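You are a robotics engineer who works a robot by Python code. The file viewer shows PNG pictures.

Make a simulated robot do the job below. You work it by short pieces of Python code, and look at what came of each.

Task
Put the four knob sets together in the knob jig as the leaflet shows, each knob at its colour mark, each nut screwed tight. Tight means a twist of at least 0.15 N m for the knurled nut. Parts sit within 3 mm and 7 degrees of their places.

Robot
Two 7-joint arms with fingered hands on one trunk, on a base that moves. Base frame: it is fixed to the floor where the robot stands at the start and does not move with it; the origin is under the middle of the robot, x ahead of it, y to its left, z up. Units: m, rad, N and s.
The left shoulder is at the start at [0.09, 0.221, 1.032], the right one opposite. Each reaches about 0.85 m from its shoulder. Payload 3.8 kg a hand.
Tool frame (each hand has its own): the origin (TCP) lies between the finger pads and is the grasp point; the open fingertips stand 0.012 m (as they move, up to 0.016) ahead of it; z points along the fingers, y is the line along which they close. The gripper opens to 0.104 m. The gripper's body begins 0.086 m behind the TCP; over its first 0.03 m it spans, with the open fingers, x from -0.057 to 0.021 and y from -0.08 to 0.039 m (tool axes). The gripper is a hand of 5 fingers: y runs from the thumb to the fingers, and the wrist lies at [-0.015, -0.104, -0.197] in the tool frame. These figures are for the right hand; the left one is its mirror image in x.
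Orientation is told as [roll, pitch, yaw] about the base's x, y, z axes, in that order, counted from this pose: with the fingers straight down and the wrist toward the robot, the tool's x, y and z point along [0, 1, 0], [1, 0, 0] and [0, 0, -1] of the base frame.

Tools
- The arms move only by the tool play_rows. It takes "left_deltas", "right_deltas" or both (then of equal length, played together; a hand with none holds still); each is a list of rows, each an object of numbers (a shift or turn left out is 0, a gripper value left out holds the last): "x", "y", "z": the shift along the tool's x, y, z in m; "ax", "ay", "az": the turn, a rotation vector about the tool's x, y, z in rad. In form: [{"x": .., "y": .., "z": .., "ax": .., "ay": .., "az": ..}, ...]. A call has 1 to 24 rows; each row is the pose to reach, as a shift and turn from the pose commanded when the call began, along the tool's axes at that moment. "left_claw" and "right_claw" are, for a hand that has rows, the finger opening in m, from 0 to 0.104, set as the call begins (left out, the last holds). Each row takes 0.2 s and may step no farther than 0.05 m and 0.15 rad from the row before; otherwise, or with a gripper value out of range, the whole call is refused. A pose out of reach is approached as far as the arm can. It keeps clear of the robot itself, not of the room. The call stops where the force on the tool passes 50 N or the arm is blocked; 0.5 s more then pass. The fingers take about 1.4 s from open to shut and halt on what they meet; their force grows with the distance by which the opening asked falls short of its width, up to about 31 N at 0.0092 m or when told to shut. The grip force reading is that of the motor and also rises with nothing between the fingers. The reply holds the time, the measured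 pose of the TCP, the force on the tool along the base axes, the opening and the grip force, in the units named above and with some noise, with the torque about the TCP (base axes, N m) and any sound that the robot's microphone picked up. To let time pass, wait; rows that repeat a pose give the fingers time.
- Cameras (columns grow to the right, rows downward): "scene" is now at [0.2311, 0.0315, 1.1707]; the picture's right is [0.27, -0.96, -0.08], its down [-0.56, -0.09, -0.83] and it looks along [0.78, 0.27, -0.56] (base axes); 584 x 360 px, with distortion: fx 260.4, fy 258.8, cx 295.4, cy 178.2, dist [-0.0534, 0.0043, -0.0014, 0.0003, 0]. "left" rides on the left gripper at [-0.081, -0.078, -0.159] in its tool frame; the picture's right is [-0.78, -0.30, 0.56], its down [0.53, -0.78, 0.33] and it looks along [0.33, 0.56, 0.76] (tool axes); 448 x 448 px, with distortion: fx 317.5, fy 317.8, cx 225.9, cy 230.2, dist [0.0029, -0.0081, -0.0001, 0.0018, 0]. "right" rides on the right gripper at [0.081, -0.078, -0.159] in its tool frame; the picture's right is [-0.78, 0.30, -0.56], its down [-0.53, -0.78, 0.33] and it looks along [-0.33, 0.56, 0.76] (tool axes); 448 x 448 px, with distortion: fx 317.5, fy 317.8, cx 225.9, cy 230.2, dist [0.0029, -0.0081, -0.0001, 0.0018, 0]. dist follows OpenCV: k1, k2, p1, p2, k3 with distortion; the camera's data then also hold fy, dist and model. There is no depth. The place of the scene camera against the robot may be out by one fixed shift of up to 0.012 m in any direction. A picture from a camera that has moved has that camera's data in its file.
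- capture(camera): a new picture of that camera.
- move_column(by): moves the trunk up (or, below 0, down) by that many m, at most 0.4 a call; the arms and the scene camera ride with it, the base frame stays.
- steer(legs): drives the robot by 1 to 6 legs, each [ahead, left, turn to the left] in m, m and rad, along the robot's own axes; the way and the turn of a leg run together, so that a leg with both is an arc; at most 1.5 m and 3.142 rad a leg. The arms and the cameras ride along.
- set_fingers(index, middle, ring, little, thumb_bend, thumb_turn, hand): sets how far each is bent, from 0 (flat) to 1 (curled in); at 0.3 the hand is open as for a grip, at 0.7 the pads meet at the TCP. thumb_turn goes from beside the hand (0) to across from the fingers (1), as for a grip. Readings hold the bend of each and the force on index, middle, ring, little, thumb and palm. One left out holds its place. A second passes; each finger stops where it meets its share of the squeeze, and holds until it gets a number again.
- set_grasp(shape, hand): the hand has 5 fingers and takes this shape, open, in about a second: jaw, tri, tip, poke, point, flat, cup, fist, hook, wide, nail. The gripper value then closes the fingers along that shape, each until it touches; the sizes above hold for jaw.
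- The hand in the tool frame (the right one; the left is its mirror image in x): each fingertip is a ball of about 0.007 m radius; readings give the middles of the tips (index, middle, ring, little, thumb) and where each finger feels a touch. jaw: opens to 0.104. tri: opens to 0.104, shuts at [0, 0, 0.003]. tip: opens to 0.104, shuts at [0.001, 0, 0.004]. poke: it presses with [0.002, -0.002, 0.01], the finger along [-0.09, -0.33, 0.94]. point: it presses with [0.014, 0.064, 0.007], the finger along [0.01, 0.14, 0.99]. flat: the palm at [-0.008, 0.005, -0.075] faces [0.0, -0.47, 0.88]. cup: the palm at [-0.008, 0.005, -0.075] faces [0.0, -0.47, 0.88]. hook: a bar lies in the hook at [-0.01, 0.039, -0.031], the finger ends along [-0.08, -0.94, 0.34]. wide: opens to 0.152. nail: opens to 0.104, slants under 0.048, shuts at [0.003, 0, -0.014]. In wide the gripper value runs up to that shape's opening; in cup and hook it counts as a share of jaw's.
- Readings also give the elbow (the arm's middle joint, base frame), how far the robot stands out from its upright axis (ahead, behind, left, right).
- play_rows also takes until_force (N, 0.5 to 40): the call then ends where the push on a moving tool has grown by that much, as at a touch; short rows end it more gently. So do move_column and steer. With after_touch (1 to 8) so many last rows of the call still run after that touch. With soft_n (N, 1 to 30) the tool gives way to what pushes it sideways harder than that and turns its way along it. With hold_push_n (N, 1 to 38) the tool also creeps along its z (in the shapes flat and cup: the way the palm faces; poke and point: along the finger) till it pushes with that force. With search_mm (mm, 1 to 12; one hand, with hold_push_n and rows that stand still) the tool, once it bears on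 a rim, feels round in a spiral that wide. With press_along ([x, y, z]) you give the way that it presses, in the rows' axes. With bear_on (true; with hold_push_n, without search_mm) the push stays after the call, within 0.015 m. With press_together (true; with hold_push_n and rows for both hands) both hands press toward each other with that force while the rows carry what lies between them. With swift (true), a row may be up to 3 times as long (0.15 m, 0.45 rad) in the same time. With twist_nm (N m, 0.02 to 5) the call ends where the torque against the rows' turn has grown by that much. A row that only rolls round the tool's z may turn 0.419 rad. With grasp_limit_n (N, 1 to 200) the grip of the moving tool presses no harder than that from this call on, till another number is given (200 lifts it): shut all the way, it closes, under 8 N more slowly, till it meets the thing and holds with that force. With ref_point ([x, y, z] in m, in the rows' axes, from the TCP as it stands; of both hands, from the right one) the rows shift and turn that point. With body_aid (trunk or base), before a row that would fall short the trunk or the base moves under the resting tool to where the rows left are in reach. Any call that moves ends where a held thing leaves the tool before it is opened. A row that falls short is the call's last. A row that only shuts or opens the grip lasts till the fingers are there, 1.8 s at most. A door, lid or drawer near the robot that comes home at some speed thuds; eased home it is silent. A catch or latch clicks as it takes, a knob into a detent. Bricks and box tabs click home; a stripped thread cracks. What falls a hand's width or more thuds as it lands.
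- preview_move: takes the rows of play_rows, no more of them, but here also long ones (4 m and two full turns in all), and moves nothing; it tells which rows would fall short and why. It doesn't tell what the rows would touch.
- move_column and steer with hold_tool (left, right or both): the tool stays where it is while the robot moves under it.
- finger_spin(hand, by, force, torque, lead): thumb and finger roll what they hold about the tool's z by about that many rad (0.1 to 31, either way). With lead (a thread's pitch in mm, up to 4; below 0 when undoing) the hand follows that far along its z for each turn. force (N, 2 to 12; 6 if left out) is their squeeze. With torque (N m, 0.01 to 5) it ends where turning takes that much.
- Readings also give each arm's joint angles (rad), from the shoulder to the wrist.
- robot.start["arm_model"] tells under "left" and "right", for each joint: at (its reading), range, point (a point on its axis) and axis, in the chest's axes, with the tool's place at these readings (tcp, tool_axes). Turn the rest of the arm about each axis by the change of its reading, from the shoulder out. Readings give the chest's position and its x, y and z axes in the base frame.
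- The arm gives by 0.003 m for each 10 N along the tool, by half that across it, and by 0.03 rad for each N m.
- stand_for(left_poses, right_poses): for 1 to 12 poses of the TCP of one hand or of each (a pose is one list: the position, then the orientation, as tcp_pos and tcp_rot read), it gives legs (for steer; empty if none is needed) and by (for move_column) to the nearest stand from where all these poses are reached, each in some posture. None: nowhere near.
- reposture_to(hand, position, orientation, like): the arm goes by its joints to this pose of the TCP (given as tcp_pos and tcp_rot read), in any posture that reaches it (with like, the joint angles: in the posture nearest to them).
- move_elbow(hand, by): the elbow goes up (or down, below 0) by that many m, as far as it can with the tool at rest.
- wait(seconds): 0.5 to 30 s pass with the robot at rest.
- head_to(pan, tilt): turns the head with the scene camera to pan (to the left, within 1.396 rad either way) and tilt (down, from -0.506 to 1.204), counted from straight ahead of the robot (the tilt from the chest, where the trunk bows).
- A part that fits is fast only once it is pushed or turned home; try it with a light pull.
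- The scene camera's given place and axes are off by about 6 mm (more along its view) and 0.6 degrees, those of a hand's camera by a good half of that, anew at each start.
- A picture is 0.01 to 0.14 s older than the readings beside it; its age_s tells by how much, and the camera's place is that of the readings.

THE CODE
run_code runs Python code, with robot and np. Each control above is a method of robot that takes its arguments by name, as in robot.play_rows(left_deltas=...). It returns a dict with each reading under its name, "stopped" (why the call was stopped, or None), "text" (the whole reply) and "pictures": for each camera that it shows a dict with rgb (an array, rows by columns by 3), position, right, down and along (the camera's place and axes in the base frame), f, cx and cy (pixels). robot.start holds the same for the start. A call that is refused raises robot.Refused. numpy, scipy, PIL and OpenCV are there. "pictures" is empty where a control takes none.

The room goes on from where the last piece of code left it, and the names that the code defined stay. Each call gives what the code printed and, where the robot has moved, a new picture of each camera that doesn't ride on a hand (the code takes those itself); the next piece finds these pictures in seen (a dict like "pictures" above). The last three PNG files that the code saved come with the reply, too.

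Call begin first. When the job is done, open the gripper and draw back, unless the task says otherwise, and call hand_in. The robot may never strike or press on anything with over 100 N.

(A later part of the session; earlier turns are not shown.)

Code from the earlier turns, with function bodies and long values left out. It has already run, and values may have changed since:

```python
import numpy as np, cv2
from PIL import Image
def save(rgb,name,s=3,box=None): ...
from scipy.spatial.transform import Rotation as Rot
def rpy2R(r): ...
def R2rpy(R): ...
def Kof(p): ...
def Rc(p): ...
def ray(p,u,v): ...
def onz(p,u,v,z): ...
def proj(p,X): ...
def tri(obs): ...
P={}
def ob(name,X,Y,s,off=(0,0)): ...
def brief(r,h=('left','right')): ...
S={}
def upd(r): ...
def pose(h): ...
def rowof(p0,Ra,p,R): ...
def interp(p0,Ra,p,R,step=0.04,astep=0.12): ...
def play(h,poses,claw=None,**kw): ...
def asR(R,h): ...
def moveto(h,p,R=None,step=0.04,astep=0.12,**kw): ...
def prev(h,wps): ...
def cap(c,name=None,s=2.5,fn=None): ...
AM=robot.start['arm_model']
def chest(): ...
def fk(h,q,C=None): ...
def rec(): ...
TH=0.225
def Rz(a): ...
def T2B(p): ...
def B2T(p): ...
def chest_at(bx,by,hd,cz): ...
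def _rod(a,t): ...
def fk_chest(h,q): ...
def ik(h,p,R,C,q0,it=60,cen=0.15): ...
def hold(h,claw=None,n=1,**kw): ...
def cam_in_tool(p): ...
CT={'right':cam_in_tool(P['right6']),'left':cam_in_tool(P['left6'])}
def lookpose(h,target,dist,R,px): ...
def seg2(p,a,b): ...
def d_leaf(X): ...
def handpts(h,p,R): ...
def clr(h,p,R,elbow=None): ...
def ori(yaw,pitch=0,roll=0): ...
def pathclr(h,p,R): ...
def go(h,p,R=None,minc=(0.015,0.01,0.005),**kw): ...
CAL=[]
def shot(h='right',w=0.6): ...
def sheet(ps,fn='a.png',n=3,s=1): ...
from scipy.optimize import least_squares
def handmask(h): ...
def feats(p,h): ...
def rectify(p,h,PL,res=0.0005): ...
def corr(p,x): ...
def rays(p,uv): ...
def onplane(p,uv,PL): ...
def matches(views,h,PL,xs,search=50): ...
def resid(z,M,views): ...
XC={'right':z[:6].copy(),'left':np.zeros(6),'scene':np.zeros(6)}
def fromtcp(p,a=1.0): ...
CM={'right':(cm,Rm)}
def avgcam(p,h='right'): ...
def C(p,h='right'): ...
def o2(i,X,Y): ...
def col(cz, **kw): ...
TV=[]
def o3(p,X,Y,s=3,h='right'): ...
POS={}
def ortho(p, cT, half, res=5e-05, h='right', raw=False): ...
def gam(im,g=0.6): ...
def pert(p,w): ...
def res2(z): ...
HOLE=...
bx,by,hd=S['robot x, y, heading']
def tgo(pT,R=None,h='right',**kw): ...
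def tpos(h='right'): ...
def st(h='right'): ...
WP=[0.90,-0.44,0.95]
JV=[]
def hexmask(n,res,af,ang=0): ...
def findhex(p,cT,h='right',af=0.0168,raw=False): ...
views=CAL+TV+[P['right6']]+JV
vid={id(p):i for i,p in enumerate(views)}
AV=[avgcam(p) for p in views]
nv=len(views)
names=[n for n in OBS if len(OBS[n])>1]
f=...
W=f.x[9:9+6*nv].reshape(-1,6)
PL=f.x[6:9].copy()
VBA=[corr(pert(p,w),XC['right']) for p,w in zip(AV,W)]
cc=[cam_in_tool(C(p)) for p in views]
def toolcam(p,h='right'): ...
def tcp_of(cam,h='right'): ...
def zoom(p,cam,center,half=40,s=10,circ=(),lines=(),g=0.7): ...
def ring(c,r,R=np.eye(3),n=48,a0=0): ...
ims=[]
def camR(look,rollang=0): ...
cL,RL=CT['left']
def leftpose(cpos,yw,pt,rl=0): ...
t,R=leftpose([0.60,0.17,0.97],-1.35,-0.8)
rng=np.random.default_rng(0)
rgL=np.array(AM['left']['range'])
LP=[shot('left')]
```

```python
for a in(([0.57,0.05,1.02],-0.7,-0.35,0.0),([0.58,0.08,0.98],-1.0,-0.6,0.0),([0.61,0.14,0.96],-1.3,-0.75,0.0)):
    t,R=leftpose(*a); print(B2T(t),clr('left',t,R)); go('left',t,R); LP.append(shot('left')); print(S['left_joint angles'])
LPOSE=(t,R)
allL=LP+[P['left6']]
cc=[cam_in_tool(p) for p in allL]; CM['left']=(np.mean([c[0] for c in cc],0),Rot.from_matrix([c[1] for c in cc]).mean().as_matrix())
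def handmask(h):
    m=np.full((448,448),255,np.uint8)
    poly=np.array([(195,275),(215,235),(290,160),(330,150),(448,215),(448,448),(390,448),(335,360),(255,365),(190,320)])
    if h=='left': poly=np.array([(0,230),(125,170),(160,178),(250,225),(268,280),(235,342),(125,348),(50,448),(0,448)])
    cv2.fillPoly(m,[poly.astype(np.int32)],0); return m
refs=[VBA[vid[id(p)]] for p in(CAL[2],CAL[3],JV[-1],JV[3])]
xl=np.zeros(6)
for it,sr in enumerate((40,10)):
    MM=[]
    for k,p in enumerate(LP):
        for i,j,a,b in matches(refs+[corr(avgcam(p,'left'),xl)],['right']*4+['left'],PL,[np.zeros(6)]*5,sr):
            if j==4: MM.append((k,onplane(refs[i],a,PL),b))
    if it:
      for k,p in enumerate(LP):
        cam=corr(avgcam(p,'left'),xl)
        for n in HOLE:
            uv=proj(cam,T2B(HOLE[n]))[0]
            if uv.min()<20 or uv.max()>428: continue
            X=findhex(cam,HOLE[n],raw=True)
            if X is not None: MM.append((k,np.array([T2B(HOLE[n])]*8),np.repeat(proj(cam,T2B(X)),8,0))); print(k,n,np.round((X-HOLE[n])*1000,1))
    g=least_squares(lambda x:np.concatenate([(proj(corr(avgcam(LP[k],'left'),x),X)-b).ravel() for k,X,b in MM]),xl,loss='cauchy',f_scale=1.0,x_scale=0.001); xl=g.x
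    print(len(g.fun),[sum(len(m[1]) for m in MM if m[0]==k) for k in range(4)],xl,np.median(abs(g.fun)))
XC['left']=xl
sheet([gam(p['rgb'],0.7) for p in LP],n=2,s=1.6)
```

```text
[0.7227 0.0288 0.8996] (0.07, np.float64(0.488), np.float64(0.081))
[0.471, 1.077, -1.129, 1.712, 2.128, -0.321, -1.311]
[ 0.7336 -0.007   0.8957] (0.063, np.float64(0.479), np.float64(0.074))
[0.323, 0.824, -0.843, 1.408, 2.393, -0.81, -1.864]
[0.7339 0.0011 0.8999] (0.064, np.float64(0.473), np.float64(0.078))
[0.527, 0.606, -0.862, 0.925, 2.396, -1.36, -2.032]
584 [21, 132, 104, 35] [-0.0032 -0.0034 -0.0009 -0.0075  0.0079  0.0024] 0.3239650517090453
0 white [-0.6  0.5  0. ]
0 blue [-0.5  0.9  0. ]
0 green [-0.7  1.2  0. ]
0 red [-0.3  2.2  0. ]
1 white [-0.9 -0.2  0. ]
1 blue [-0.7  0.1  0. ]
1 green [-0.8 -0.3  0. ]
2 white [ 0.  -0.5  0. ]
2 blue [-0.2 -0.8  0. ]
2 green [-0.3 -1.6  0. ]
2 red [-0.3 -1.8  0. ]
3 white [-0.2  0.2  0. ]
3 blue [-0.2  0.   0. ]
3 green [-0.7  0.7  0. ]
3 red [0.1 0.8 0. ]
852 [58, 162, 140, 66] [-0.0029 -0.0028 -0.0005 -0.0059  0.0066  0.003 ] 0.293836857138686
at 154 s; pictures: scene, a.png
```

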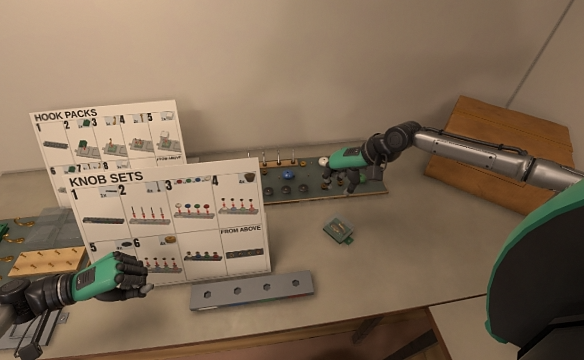

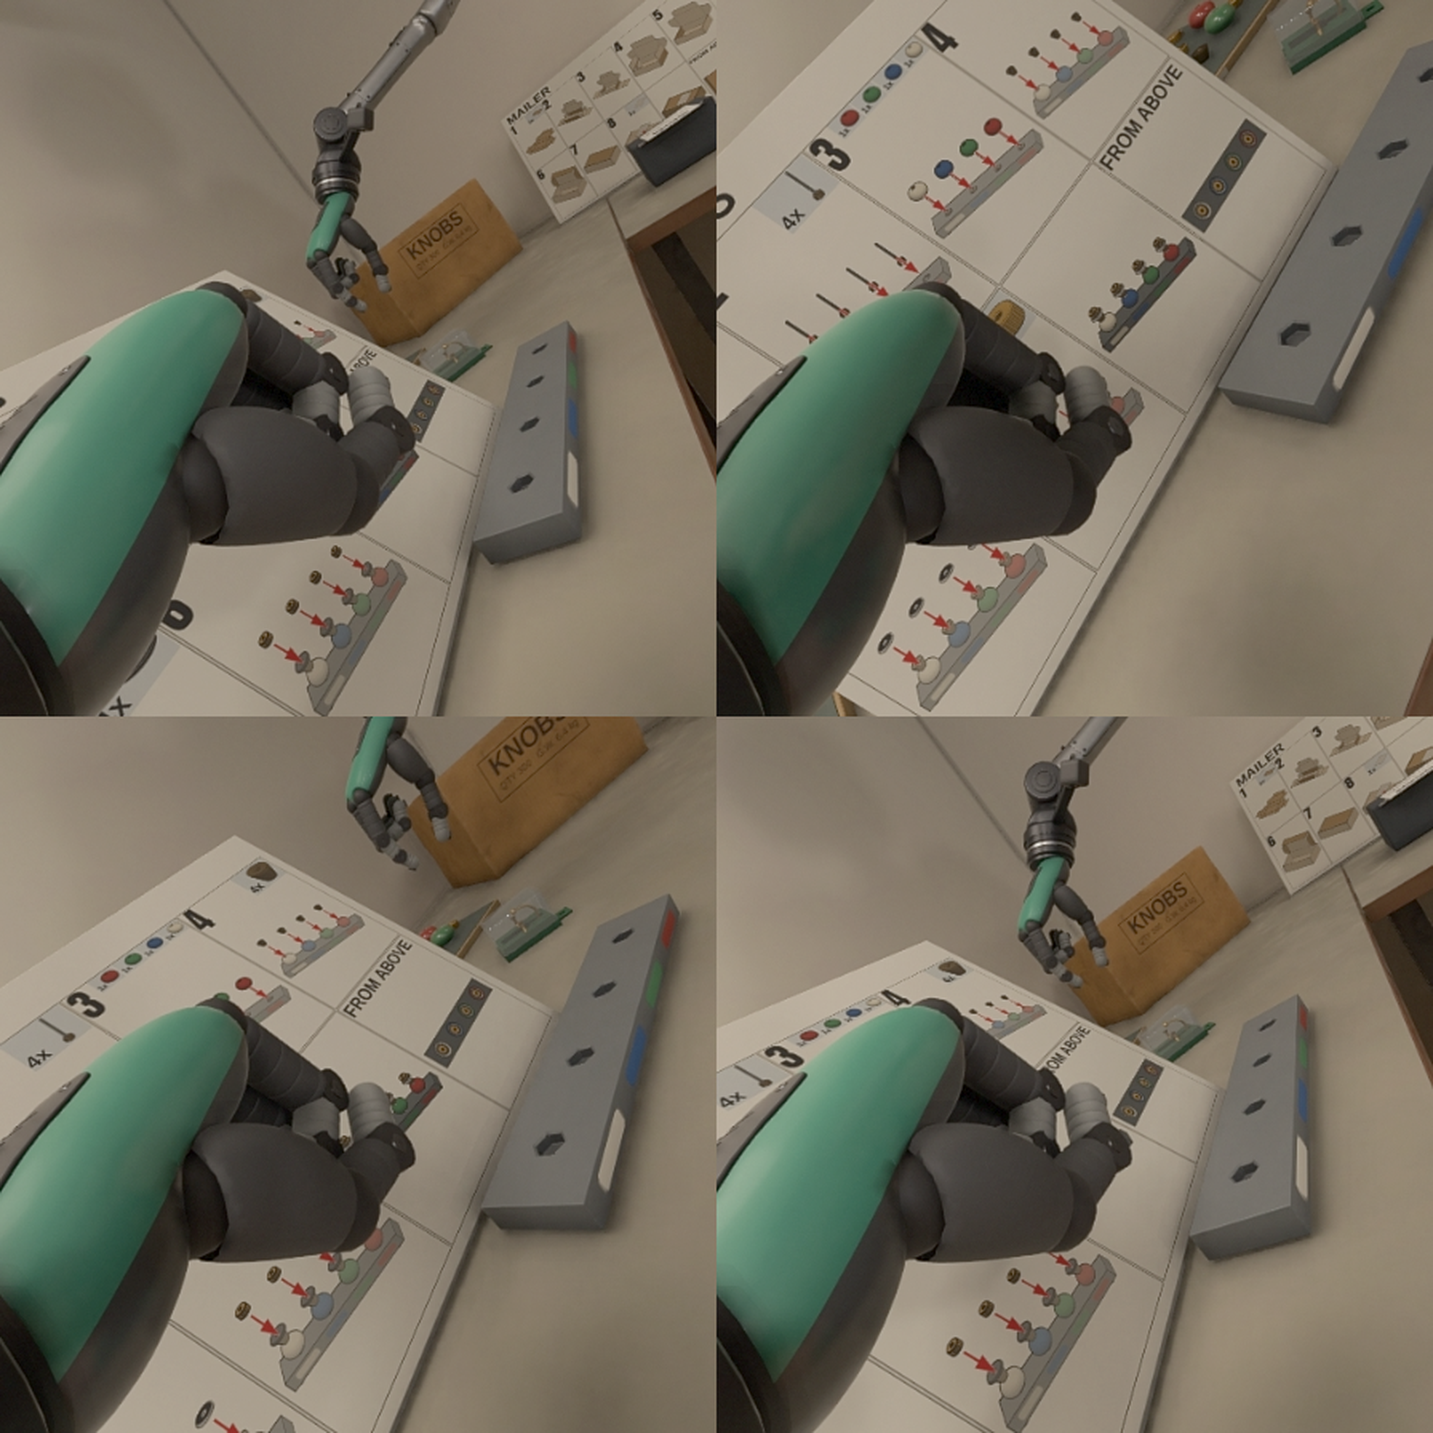

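```python
from scipy.ndimage import map_coordinates, gaussian_filter
from scipy.optimize import minimize
def grads(p,sg=0.7):
    if ('G',sg) not in p:
        I=np.log(p['rgb'].astype(np.float32)+12)
        p[('G',sg)]=(gaussian_filter(I,(sg,sg,0),order=(0,1,0)),gaussian_filter(I,(sg,sg,0),order=(1,0,0)))
    return p[('G',sg)]
def escore(p,cam,curves,mask=None,capv=0.25,sg=0.7):
    gx,gy=grads(p,sg); tot=0;n=0
    for L in curves:
        uv=proj(cam,L); m=(uv[1:]+uv[:-1])/2; t=np.diff(uv,axis=0); ln=np.linalg.norm(t,axis=1)+1e-9; t/=ln[:,None]
        c=[m[:,1],m[:,0]]
        g=np.stack([map_coordinates(gx[...,k],c,order=1)*t[:,1]-map_coordinates(gy[...,k],c,order=1)*t[:,0] for k in range(3)],1)
        g=np.linalg.norm(g,axis=1)/1.73; g=capv*np.tanh(g/capv)
        if mask is not None: g=g*map_coordinates(mask,c,order=1)
        tot+=(g*ln).sum(); n+=ln.sum()
    return tot/n
def fit(obs,model,x0,span,step=0.0005,free=None,capv=0.25):
    # obs: list of (picture,camera,mask); model(x,cam)->curves ; grid over x[0:2], then refine
    x0=np.array(x0,float); F=lambda x,sg=0.7:-sum(escore(p,cam,model(x,cam),m,capv,sg) for p,cam,m in obs)
    best=None; g=np.arange(-span,span+1e-9,step)
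    for a in g:
        for b in g:
            x=x0.copy(); x[0]+=a; x[1]+=b; v=F(x)
            if best is None or v<best[0]: best=(v,x)
    x=best[1]; free=list(free or [0,1])
    def G(d): y=x.copy(); y[free]+=d*0.001; return F(y)
    r=minimize(G,np.zeros(len(free)),method='Nelder-Mead',options=dict(initial_simplex=np.r_[np.zeros((1,len(free))),np.eye(len(free))*0.4],xatol=0.02,fatol=1e-5))
    x=x.copy(); x[free]+=r.x*0.001; return x,-r.fun/len(obs)
def hexa(c,af,ang,R=np.eye(3)):
    V=ring([0,0,0],af/np.sqrt(3),n=6,a0=ang); L=np.concatenate([np.linspace(V[i],V[i+1],8,endpoint=False) for i in range(6)]+[V[:1]]); return np.array(c)+L@R.T
def shank(a,b,cam,r=0.002,n=24):
    a=np.array(a);b=np.array(b); s=np.cross(b-a,(a+b)/2-cam['position']); s*=r/np.linalg.norm(s)
    return [np.linspace(a+s,b+s,n),np.linspace(a-s,b-s,n)]
def m_bolt(x,cam):  # x: u,v,z of head top (table frame), upright
    c=T2B(x[:3]); return [hexa(c,0.014,TH-0.02)]+shank(c+[0,0,0.003],c+[0,0,0.054],cam)
def fingermask(p,h='right',grow=0.0015):
    tc=toolcam(p,h); m=np.ones((448,448),np.float32); ti,tt=np.array(p['tips'][0]),np.array(p['tips'][4])
    segs=[(ti,ti+[0.002,0.012,-0.022],0.007),(ti+[0.002,0.012,-0.022],np.array([0.008,0.03,-0.07]),0.009),(tt,tt+[0,-0.004,-0.022],0.0075),(tt+[0,-0.004,-0.022],np.array([0.0,-0.035,-0.07]),0.011),(np.array([-0.009,0.0,-0.047]),np.array([-0.009,0.02,-0.05]),0.009)]
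    for a,b,r in segs:
        for X in np.linspace(a,b,12):
            u=proj(tc,X)[0]; cv2.circle(m,(int(u[0]),int(u[1])),int((r+grow)/((X-tc['position'])@tc['along'])*317),0,-1)
    cv2.fillPoly(m,[np.array([(300,160),(448,200),(448,448),(390,448),(335,360),(260,360),(243,310),(262,270),(300,245)],np.int32)],0)
    return m
def totool(p,X,cam=None):
    t,R=tcp_of(cam or C(p)); return R.T@(np.array(X)-t)
def rel(dT,h='right',rot=None,n=1,hold_rows=0,**kw):
    p0,Ra=pose(h); R=Ra if rot is None else Rot.from_rotvec(T2B(rot)).as_matrix()@Ra
    ps=interp(p0,Ra,p0+T2B(dT),R,step=max(np.linalg.norm(dT)/n+1e-9,1e-6) if n>1 else 0.04)
    return play(h,ps+[ps[-1]]*hold_rows,**kw)
YEL=(255,255,0)
col(0.20,hold_tool='both'); st(); st('left'); print(S['left_joint angles'])
hold('right',0.022)
GP=np.array([0.001,-0.0005,0.0]) # pinch point in the tool
b=POS['b4']; R=ori(0.9)
tgo([1.08,-0.40,0.94],R); go('right',T2B([b[0],b[1],0.905])-R@GP,R); st()
p=shot(); cam=C(p); mk=fingermask(p)
x,sc=fit([(p,cam,mk)],m_bolt,[b[0],b[1],0.8213],0.003); print(x,sc,totool(p,T2B(x)))
Image.fromarray(zoom(p,cam,T2B([b[0],b[1],0.86]),half=70,s=8,lines=[(L,YEL) for L in m_bolt(x,cam)])).save('a.png')
save((p['rgb']*(0.5+0.5*mk[...,None])).astype(np.uint8),'b.png',2)
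```

```text
right T [ 0.9015 -0.4396  0.9525] rpy [0.001 0.006 0.904] F [0.2, 0.6, 0.0] M [0.02, 0.02, -0.01] w 0.0285 ff [0.0, 0.0, 0.0, 0.1, 0.0, 0.1] stop None
left T [0.7355 0.0007 0.8994] rpy [-0.002 -0.748 -1.295] F [0.2, -0.5, 0.1] M [-0.04, 0.0, 0.0] w 0.0 ff [0.1, 0.0, 0.0, 0.0, 0.1, 0.0] stop None
[0.613, 1.147, -0.665, 1.848, 2.559, -1.08, -1.548]
right T [ 1.1591 -0.3578  0.9056] rpy [-0.002  0.     0.9  ] F [-0.2, 0.7, -0.6] M [-0.02, -0.01, -0.02] w 0.0203 ff [0.1, 0.0, 0.1, 0.1, 0.0, 0.0] stop None
[ 1.1587 -0.358   0.8213] 0.1763347318371967 [ 0.0006 -0.      0.0854]
at 163 s; pictures: scene, a.png, b.png
```

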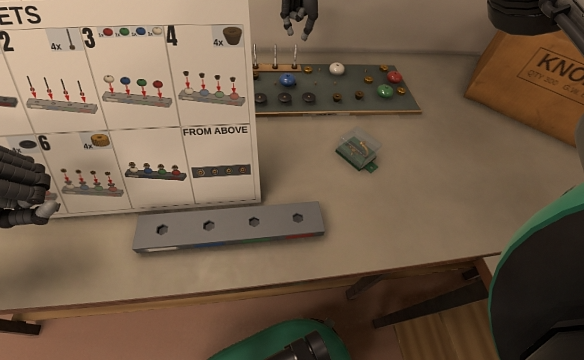

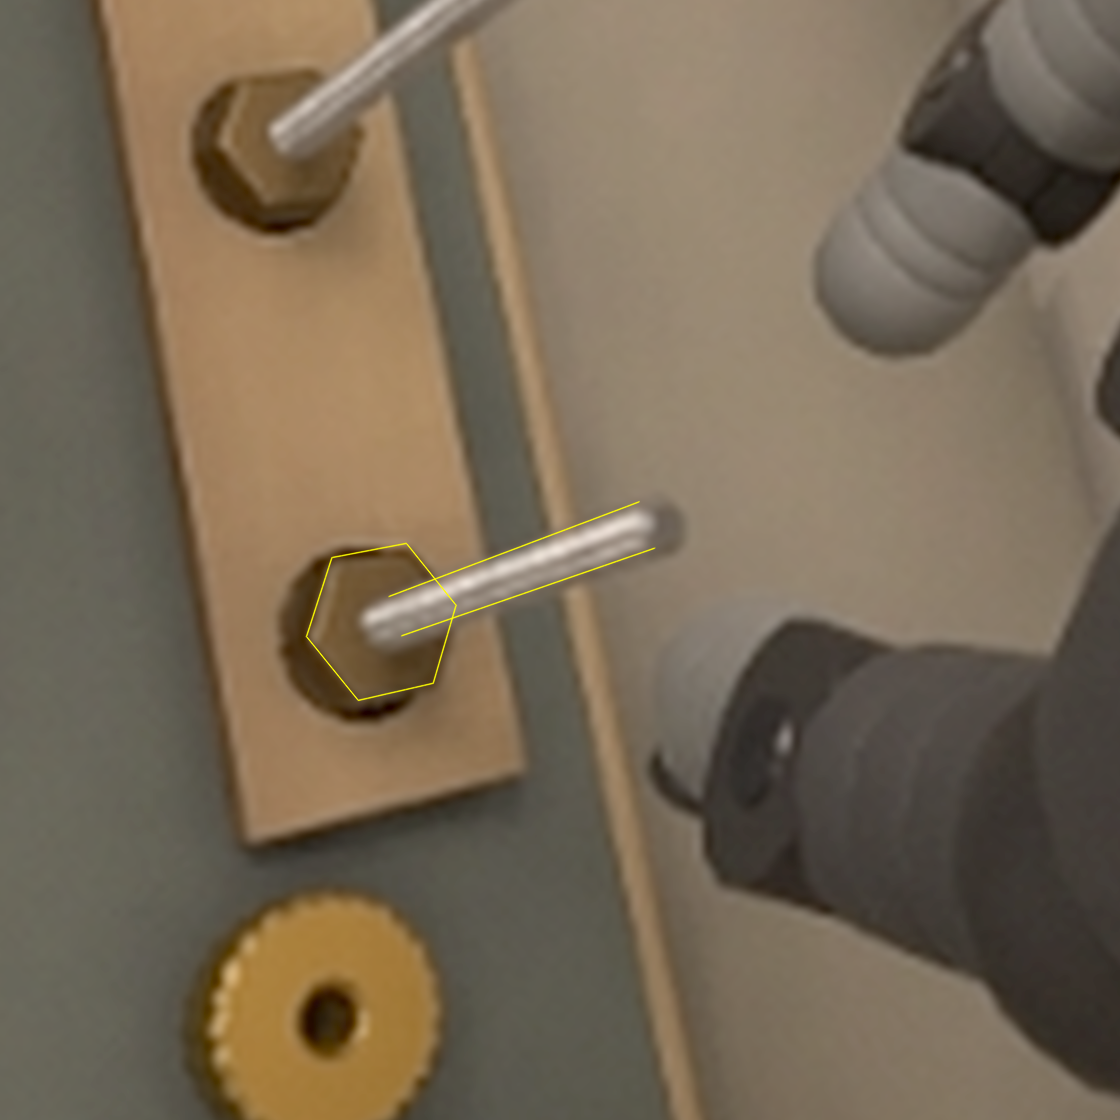

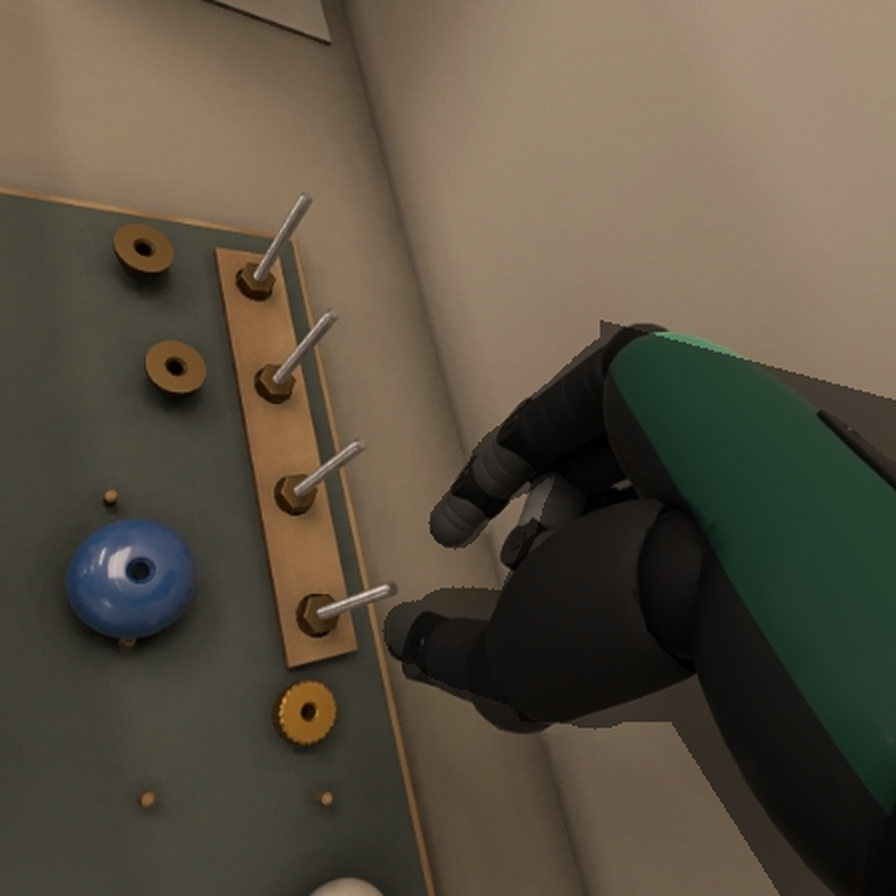

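```python
rel([0,0,0.852-tpos()[2]],n=6,until_force=4); st()
p=shot(); cam=C(p); mk=fingermask(p)
x,sc=fit([(p,cam,mk)],m_bolt,[b[0],b[1],0.8213],0.003); print(x,sc,totool(p,T2B(x)),p['tips'][0],p['tips'][4])
Image.fromarray(zoom(p,cam,T2B([b[0],b[1],0.85]),half=60,s=8,lines=[(L,YEL) for L in m_bolt(x,cam)])).save('a.png')
```

```text
right T [ 1.1562 -0.359   0.8872] rpy [-0.002  0.     0.9  ] F [0.2, -0.2, 0.0] M [-0.02, -0.02, 0.02] w 0.0203 ff [0.0, 0.0, 0.0, 0.1, 0.1, 0.1] stop None
[ 1.1591 -0.3584  0.8213] 0.17728311378007866 [-0.0011  0.0014  0.0662] [-0.0009, 0.0174, 0.0027] [-0.0003, -0.0193, 0.0036]
at 165 s; pictures: scene, a.png
```

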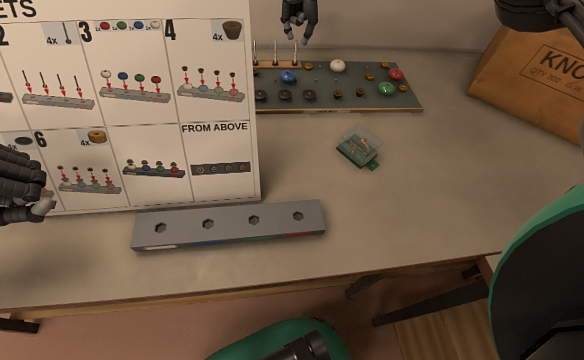

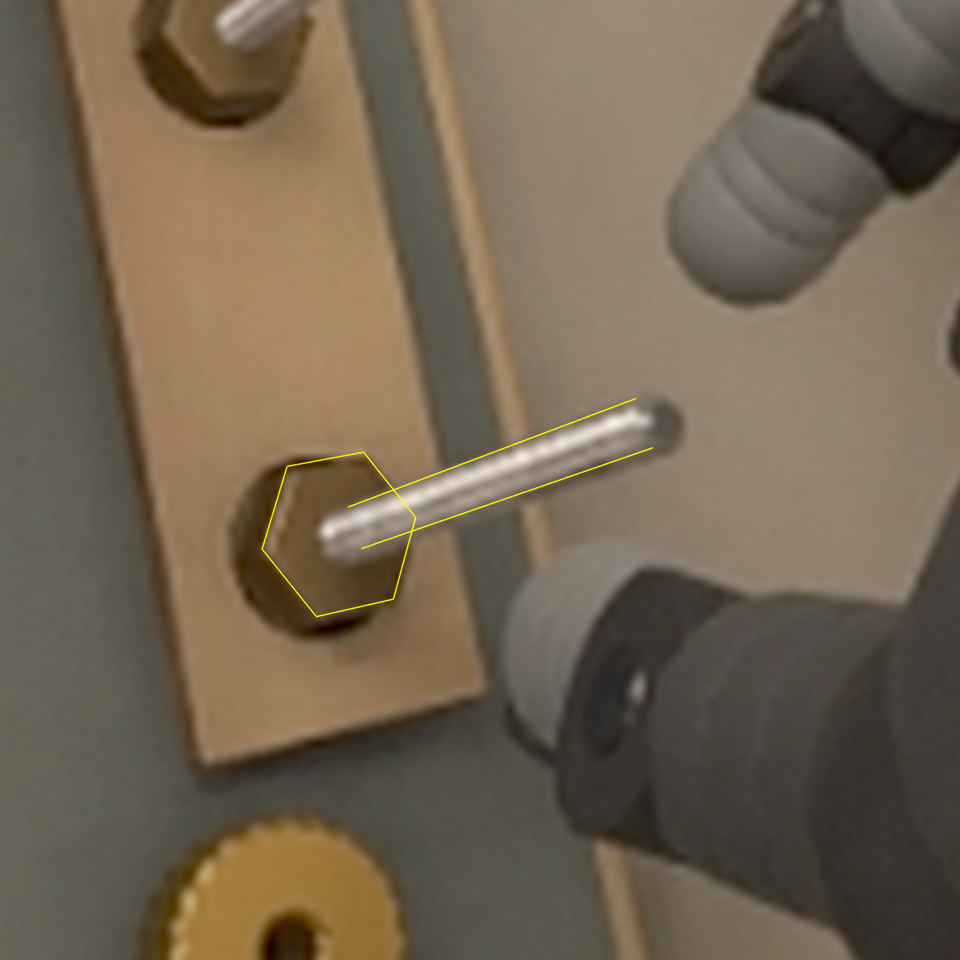

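```python
STD=('time_s','left_','right_','trunk travel','robot x','stands out','chest ','head pan')
def upd(r):
    if 'left_tcp_pos' in r: S.clear(); S.update({k:v for k,v in r.items() if k!='pictures'})
    ex=[l for l in r['text'].split('\n') if not l.startswith(STD) or 'touch' in l or 'mean' in l]
    if ex and VERB: print('  >',' | '.join(ex))
    return r
VERB=True
print(S['chest position'],S['right_joint angles'],S['trunk travel left (down, up)'])
p0,Ra=pose('right'); print(prev('right',[(p0+[0,0,-0.035],Ra)]))
r=rel([0.002,0.0005,-0.010],n=2,until_force=4); print(r['text'])
```

```text
[0.4452, -0.1455, 1.1205] [-1.134, 2.55, 0.71, 0.733, 2.784, -0.824, -0.916] [-0.195, 0.262]
right hand would fall short: row 1 (row 1: joint 1, 2, 5 at its end (1 is at the shoulder); short by 0.012 m and 0.0 rad; another posture of the arm reaches the last pose; with body_aid the robot looks for a place from which the rows are in reach)
right fingertips at the last pose, as now bent (base frame): [[1.216, -0.075, 0.848], [1.214, -0.098, 0.899], [1.227, -0.108, 0.907], [1.238, -0.114, 0.914], [1.2, -0.108, 0.849]]
  > right joints allow a turn about the tool's z of: [0.349, 0.0]
time_s: 165.5
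left_tcp_pos: [0.7178, 0.1657, 0.8981]
left_tcp_rot: [-0.006, -0.749, -1.071]
left_force: [0.1, 0.1, -0.6]
left_moment: [0.0, 0.01, 0.0]
left_width: 0.0
left_finger_force: 0.1
left_shape: fist
left_bend: [1.0, 1.0, 1.0, 1.0, 0.86, 0.85]
left_finger forces: [0.0, 0.0, 0.0, 0.1, 0.0, 0.0]
left_fingertips: [[-0.0053, -0.0054, -0.0583], [0.0092, -0.0077, -0.0571], [0.0249, -0.0086, -0.062], [0.0361, -0.0089, -0.0676], [-0.0203, 0.0183, -0.0196]]
left_joint angles: [0.618, 1.159, -0.656, 1.864, 2.564, -1.075, -1.538]
left_elbow: [0.3015, 0.328, 1.0013]
right_tcp_pos: [1.2091, -0.09, 0.8767]
right_tcp_rot: [-0.002, 0.001, 1.125]
right_force: [-0.3, -0.1, 0.4]
right_moment: [0.01, 0.01, 0.0]
right_width: 0.0203
right_finger_force: 0.0
right_shape: tip
right_bend: [0.62, 0.93, 0.95, 0.96, 0.63, 1.0]
right_finger forces: [0.0, 0.0, 0.0, 0.0, 0.1, 0.0]
right_fingertips: [[-0.0009, 0.0174, 0.0027], [-0.0088, -0.0047, -0.0471], [-0.0247, -0.0071, -0.0554], [-0.0378, -0.0077, -0.0622], [-0.0003, -0.0193, 0.0036]]
right_joint angles: [-1.169, 2.56, 0.726, 0.7, 2.791, -0.824, -0.932]
right_elbow: [0.8821, -0.3106, 1.1494]
right joints allow a turn about the tool's z of: [0.349, 0.0]
trunk travel left (down, up): [-0.195, 0.262]
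robot x, y, heading: [0.4214, -0.159, 0.533]
stands out: [0.765, 0.381, 0.557, 0.466]
chest position: [0.4452, -0.1456, 1.1205]
chest axes: [[0.8498, 0.4958, -0.179], [-0.504, 0.8637, 0.0], [0.1547, 0.0902, 0.9838]]
head pan, tilt: [-0.45, 0.798]
at 165 s; pictures: scene
```

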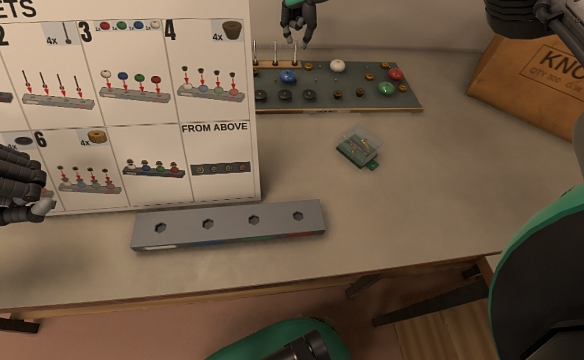

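```python
rel([0,0,0.07]); tgo([1.06,-0.43,0.98],ori(0.9))
pw=T2B([1.06,-0.43,0.98]); q,e,mg,pts=ik('right',pw,ori(0.9),chest(),[1.0,0.7,-0.4,1.4,1.0,-1.4,-0.3]); print(q,e,mg,B2T(pts[3]),S['right_joint angles'],B2T(S['right_elbow']))
def repost(h,p,R,like):
    r=upd(robot.reposture_to(hand=h,position=list(map(float,p)),orientation=list(map(float,R2rpy(R))),like=list(map(float,like))))
    if r['stopped']: raise Exception(r['stopped'])
tgo([0.95,-0.50,1.05],ori(0.9))
pw=T2B([0.95,-0.50,1.05]); q,e,mg,pts=ik('right',pw,ori(0.9),chest(),[0.3,1.0,0.2,1.9,1.4,-1.4,-0.2]); print(q,e,mg,B2T(pts[3]),S['right_joint angles'],B2T(S['right_elbow']))
```

```text
> right joints allow a turn about the tool's z of: [1.396, 0.0]
  > right joints allow a turn about the tool's z of: [2.618, -1.047]
[ 1.1956  1.0273 -0.5791  1.3934  1.4496 -1.4078 -0.4188] 9.180246635106783e-17 0.5993611085341106 [ 0.7211 -0.6267  1.0521] [-0.667, 2.04, 0.744, 1.41, 2.227, -0.892, -0.565] [ 0.6977 -0.6441  1.2027]
  > right joints allow a turn about the tool's z of: [3.491, -1.92]
[ 0.4979  1.5157  0.0913  1.7619  1.8349 -1.3842 -0.3647] 1.0042377061020954e-09 0.622908619671684 [ 0.6205 -0.7107  1.1139] [-0.178, 1.571, 0.728, 1.752, 1.887, -1.342, -0.377] [ 0.6159 -0.7132  1.1289]
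at 169 s; pictures: scene
```

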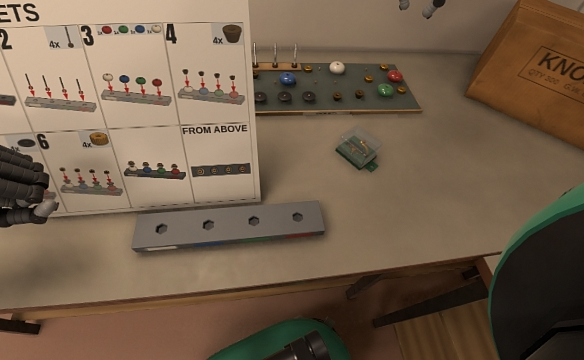

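```python
def jq(h='right'): print('  q',S[h+'_joint angles'],'elbow',B2T(S[h+'_elbow']))
upd(robot.move_elbow(hand='right',by=-0.13)); jq(); st()
tgo([1.06,-0.43,0.96],ori(0.9)); jq()
if S['right_joint angles'][1]<1.4:
    go('right',T2B([b[0],b[1],0.905])-ori(0.9)@GP,ori(0.9)); st(); jq()
```

```text
> right hand out of reach, approached as far as the arm can: row 1
  q [-0.18, 1.576, 0.726, 1.747, 1.892, -1.342, -0.38] elbow [ 0.6153 -0.7107  1.1273]
right T [ 0.9516 -0.5012  1.0492] rpy [0.01  0.007 0.896] F [0.1, -0.7, -0.1] M [0.01, 0.02, 0.02] w 0.0203 ff [0.0, 0.0, 0.0, 0.0, 0.0, 0.0] stop None
  > right joints allow a turn about the tool's z of: [2.618, -1.047]
  q [-0.674, 2.051, 0.7, 1.415, 2.258, -0.846, -0.592] elbow [ 0.7035 -0.6429  1.1945]
at 171 s; pictures: scene
```

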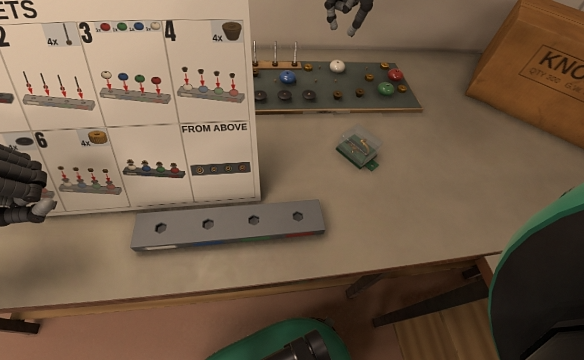

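```python
tgo([1.03,-0.47,1.04],ori(0.9)); jq()
pw=T2B([1.03,-0.47,1.04]); q,e,mg,pts=ik('right',pw,ori(0.9),chest(),[1.1,0.8,-0.4,1.4,1.3,-1.5,-0.2],cen=0.0); print(q,e,mg,B2T(pts[3]))
repost('right',pw,ori(0.9),q); jq(); st()
tgo([1.06,-0.43,0.96],ori(0.9)); jq()
if S['right_joint angles'][1]<1.4:
    go('right',T2B([b[0],b[1],0.905])-ori(0.9)@GP,ori(0.9)); st(); jq()
```

```text
> right joints allow a turn about the tool's z of: [2.793, -1.222]
  q [-0.429, 1.944, 0.689, 1.45, 2.182, -1.086, -0.543] elbow [ 0.6672 -0.6713  1.2033]
[ 1.1452  1.0249 -0.2874  1.4518  1.3994 -1.6514 -0.4203] 1.0077498424997411e-16 0.35569612988447763 [ 0.717  -0.6309  1.0474]
  q [1.159, 1.028, -0.3, 1.449, 1.405, -1.651, -0.419] elbow [ 0.7176 -0.6333  1.0482]
right T [ 1.0297 -0.4685  1.0388] rpy [0.003 0.002 0.901] F [0.2, -0.5, 0.6] M [-0.01, -0.02, 0.05] w 0.0203 ff [0.1, 0.1, 0.1, 0.1, 0.0, 0.1] stop None
  > right joints allow a turn about the tool's z of: [1.745, -1.047]
  q [1.056, 0.934, -0.354, 1.41, 1.316, -1.484, -0.45] elbow [ 0.7237 -0.6106  1.0173]
  > right joints allow a turn about the tool's z of: [1.92, -0.175]
right T [ 1.1585 -0.3581  0.9039] rpy [ 0.001 -0.001  0.902] F [0.7, 0.2, -0.1] M [0.0, 0.0, 0.04] w 0.0203 ff [0.1, 0.1, 0.1, 0.1, 0.1, 0.1] stop None
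  q [1.391, 0.536, -0.534, 0.714, 1.122, -1.309, -0.707] elbow [ 0.782  -0.4937  1.0476]
at 177 s; pictures: scene
```

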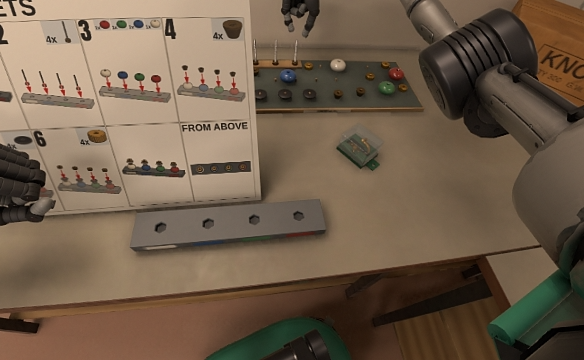

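```python
WP=[1.0,-0.44,0.95]
STD=STD+('right joints allow','left joints allow')
def rel(dT,h='right',rot=None,n=1,hold_rows=0,check=True,**kw):
    p0,Ra=pose(h); R=Ra if rot is None else Rot.from_rotvec(T2B(rot)).as_matrix()@Ra
    if check:
        t=prev(h,[(p0+T2B(dT),R)])
        if not t.startswith('every'): raise Exception(t)
    ps=interp(p0,Ra,p0+T2B(dT),R,step=max(np.linalg.norm(dT)/n+1e-9,1e-6) if n>1 else 0.04)
    return play(h,ps+[ps[-1]]*hold_rows,**kw)
def lookbolt(b,show=True):
    p=shot(); cam=C(p); mk=fingermask(p)
    x,sc=fit([(p,cam,mk)],m_bolt,[b[0],b[1],0.8213],0.003); tl=totool(p,T2B(x)); print('bolt',x,round(sc,3),'tool',tl*1000,p['tips'][0],p['tips'][4])
    return p,cam,x,tl
rel([0,0,0.853-tpos()[2]],n=6,until_force=4); st(); jq()
p,cam,x,tl=lookbolt(b)
Image.fromarray(zoom(p,cam,T2B([b[0],b[1],0.85]),half=60,s=8,lines=[(L,YEL) for L in m_bolt(x,cam)])).save('a.png')
```

```text
right T [ 1.1597 -0.3585  0.8537] rpy [-0.004 -0.004  0.899] F [0.0, 0.3, -0.3] M [-0.03, -0.01, -0.01] w 0.0203 ff [0.0, 0.0, 0.0, 0.0, 0.0, 0.0] stop None
  q [1.318, 0.518, -0.52, 0.675, 1.124, -1.225, -0.761] elbow [ 0.7798 -0.492   1.0274]
  > left_mean force: [-0.04, 0.38, -0.02] | right_mean force: [-0.13, 0.13, 0.12]
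bolt [ 1.1601 -0.3573  0.8213] 0.174 tool [ 0.7908  0.407  32.4647] [-0.0009, 0.0174, 0.0027] [-0.0003, -0.0193, 0.0036]
at 181 s; pictures: scene, a.png
```

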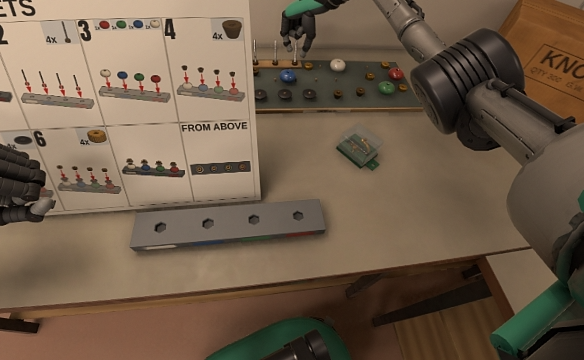

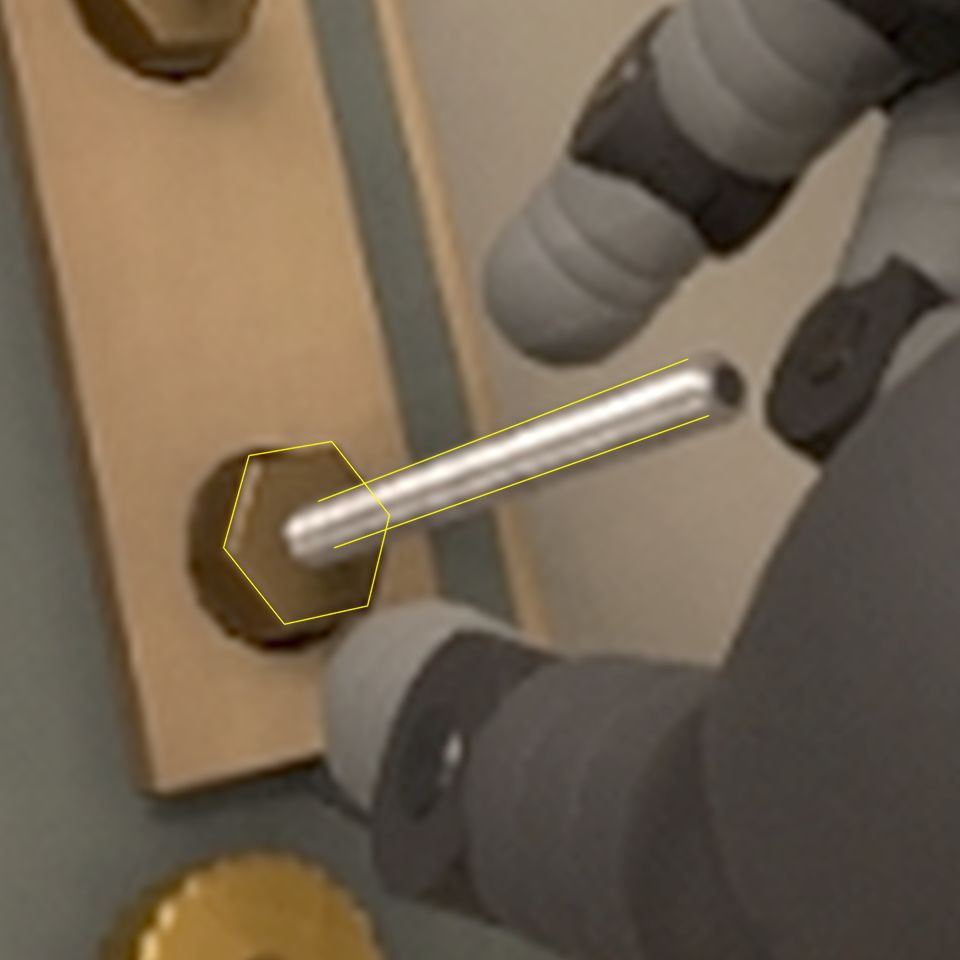

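```python
STD=STD+('left_mean',)
def upd(r):
    if 'left_tcp_pos' in r: S.clear(); S.update({k:v for k,v in r.items() if k!='pictures'})
    ex=[l for l in r['text'].split('\n') if not l.startswith(STD) or ('touch' in l and not l.startswith('left_'))]
    if ex and VERB: print('  >',' | '.join(ex))
    return r
def shank(a,b,cam,r=0.0025,n=24):
    a=np.array(a);b=np.array(b); s=np.cross(b-a,(a+b)/2-cam['position']); s*=r/np.linalg.norm(s)
    return [np.linspace(a+s,b+s,n),np.linspace(a-s,b-s,n)]
cam=C(p); x,sc=fit([(p,cam,fingermask(p))],m_bolt,[b[0],b[1],0.8213],0.002); print(x,sc,totool(p,T2B(x))*1000)
hold('right',0.0,n=1,grasp_limit_n=7); st()
hold('right',n=3); st()
p,cam,x,tl=lookbolt(b)
Image.fromarray(zoom(p,cam,T2B([b[0],b[1],0.85]),half=60,s=8,lines=[(L,YEL) for L in m_bolt(x,cam)])).save('a.png')
```

```text
[ 1.16   -0.358   0.8213] 0.1645122100626998 [ 0.3994 -0.1528 32.4652]
  > right_touch: [[0.0018, 0.0017, 0.004], -, -, -, [0.002, -0.0021, 0.0027]]
right T [ 1.1598 -0.3582  0.8537] rpy [-0.004 -0.002  0.899] F [-0.6, 0.5, -0.7] M [-0.02, 0.0, -0.01] w 0.002 ff [5.1, 0.0, 0.1, 0.1, 4.9, 0.0] stop None
  > right_touch: [[0.001, 0.0022, 0.0042], -, -, -, [0.0012, -0.0022, 0.003]]
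right T [ 1.1598 -0.3582  0.8537] rpy [-0.004 -0.002  0.899] F [0.7, 0.4, 0.2] M [0.03, 0.01, -0.04] w 0.0024 ff [5.4, 0.0, 0.0, 0.0, 5.1, 0.0] stop None
  > right_touch: [[0.0016, 0.0019, 0.0039], -, -, -, [0.0025, -0.0017, 0.0031]]
bolt [ 1.1556 -0.3587  0.8213] 0.086 tool [ 3.4688 -3.4455 32.2929] [0.0009, 0.0067, 0.0037] [0.0, -0.0062, 0.0018]
at 184 s; pictures: scene, a.png
```

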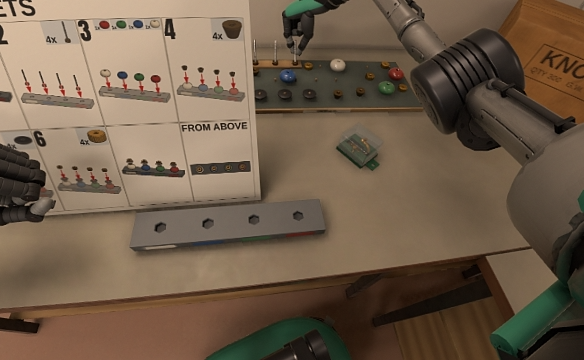

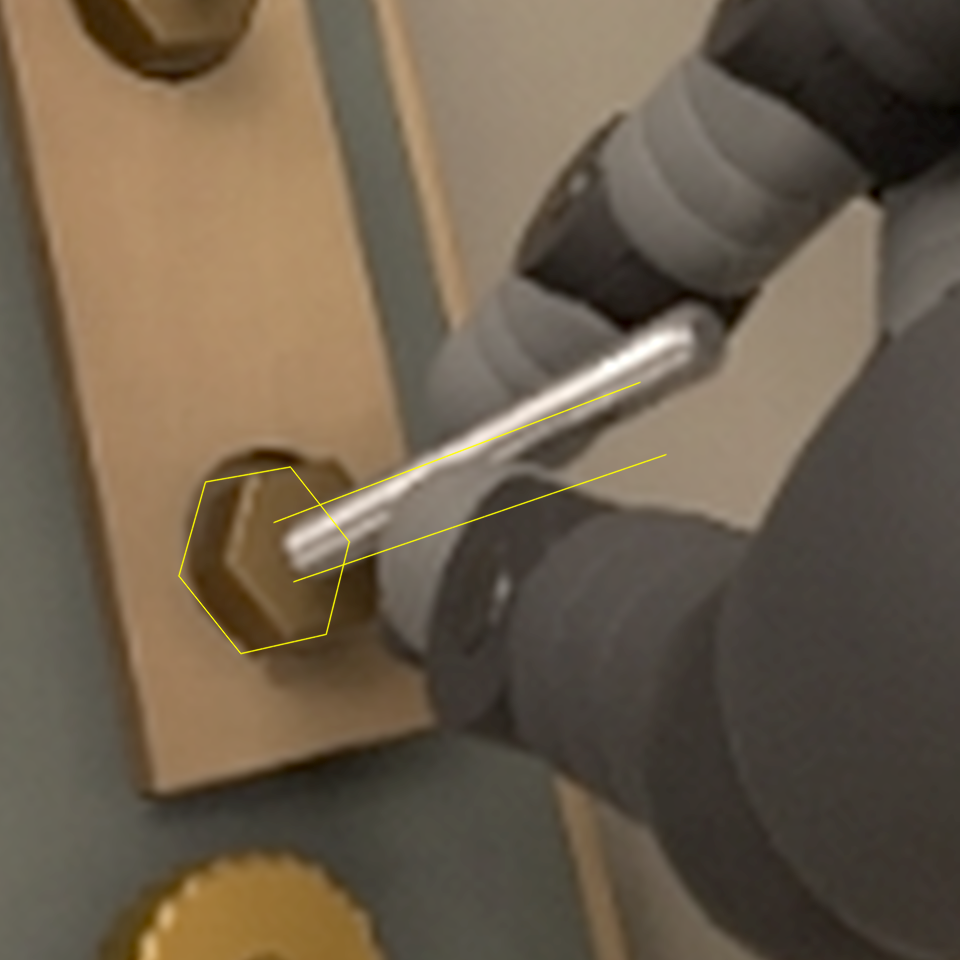

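```python
rel([0,0,0.012],n=3); st()
rel([0,0,0.085],n=8); st()
p1=shot()
tgo(WP,ori(0.9),step=0.025); jq()
col(0.42,hold_tool='both'); jq(); st()
tgo([0.76,-0.38,0.95],ori(0.9),step=0.025); jq()
tgo([*HOLE['white'][:2],0.90],ori(0.9),step=0.025); jq(); st()
pr=shot(); pl=shot('left')
t,R=pose('right')
sheet([zoom(p1,toolcam(p1),[0,0,0.005],half=60,s=6),zoom(pr,toolcam(pr),[0,0,0.005],half=60,s=6),zoom(pl,C(pl,'left'),t+[0,0,-0.01],half=60,s=6)],n=3)
```

```text
> right_touch: [[0.0017, 0.0028, 0.0039], -, -, -, [0.0021, -0.002, 0.0034]]
right T [ 1.1588 -0.3585  0.8641] rpy [-0.004 -0.002  0.899] F [0.1, 0.0, -0.4] M [0.04, 0.01, 0.02] w 0.0024 ff [5.3, 0.0, 0.0, 0.0, 5.2, 0.0] stop None
  > right_touch: [[0.0014, 0.0021, 0.0034], -, -, -, [0.0018, -0.0031, 0.0025]]
right T [ 1.1605 -0.3601  0.9497] rpy [0.004 0.    0.9  ] F [0.0, 0.2, 0.2] M [-0.03, 0.01, -0.02] w 0.0024 ff [5.4, 0.0, 0.1, 0.0, 5.2, 0.0] stop None
  > right_touch: [[0.0025, 0.0018, 0.0039], -, -, -, [0.003, -0.0024, 0.0027]]
  > right_touch: [[0.0018, 0.0023, 0.0041], -, -, -, [0.0036, -0.002, 0.0028]]
  q [0.723, 1.1, -0.155, 1.724, 1.415, -1.417, -0.33] elbow [ 0.6727 -0.6583  1.0142]
  > right_touch: [[0.002, 0.0024, 0.0032], -, -, -, [0.0016, -0.0021, 0.0034]]
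  q [0.452, 0.813, -0.377, 1.279, 1.264, -1.014, -0.679] elbow [ 0.6258 -0.6195  1.1728]
right T [ 0.9969 -0.4388  0.9488] rpy [-0.001 -0.001  0.898] F [0.4, 0.7, -0.9] M [0.0, 0.0, -0.03] w 0.0004 ff [5.3, 0.0, 0.1, 0.0, 5.2, 0.0] stop None
  > right_touch: [[0.0015, 0.0021, 0.0041], -, -, -, [0.0021, -0.0017, 0.0028]]
  q [-0.503, 1.122, -0.054, 2.257, 0.838, -0.754, 0.066] elbow [ 0.5008 -0.7176  1.2225]
  > right_touch: [[0.0022, 0.0026, 0.0041], -, -, -, [0.0024, -0.0021, 0.003]]
  q [0.148, 0.223, -0.791, 1.817, 0.108, -1.131, 0.255] elbow [ 0.5265 -0.4803  1.0631]
right T [ 0.7266 -0.096   0.8991] rpy [-0.002  0.005  0.9  ] F [0.4, -0.8, 0.3] M [-0.01, 0.03, 0.01] w 0.0005 ff [5.5, 0.0, 0.1, 0.1, 5.4, 0.0] stop None
  > right_touch: [[0.0017, 0.0015, 0.0042], -, -, -, [0.0023, -0.0018, 0.0025]]
  > right_touch: [[0.0017, 0.0019, 0.0039], -, -, -, [0.0022, -0.0023, 0.003]]
at 200 s; pictures: scene
```

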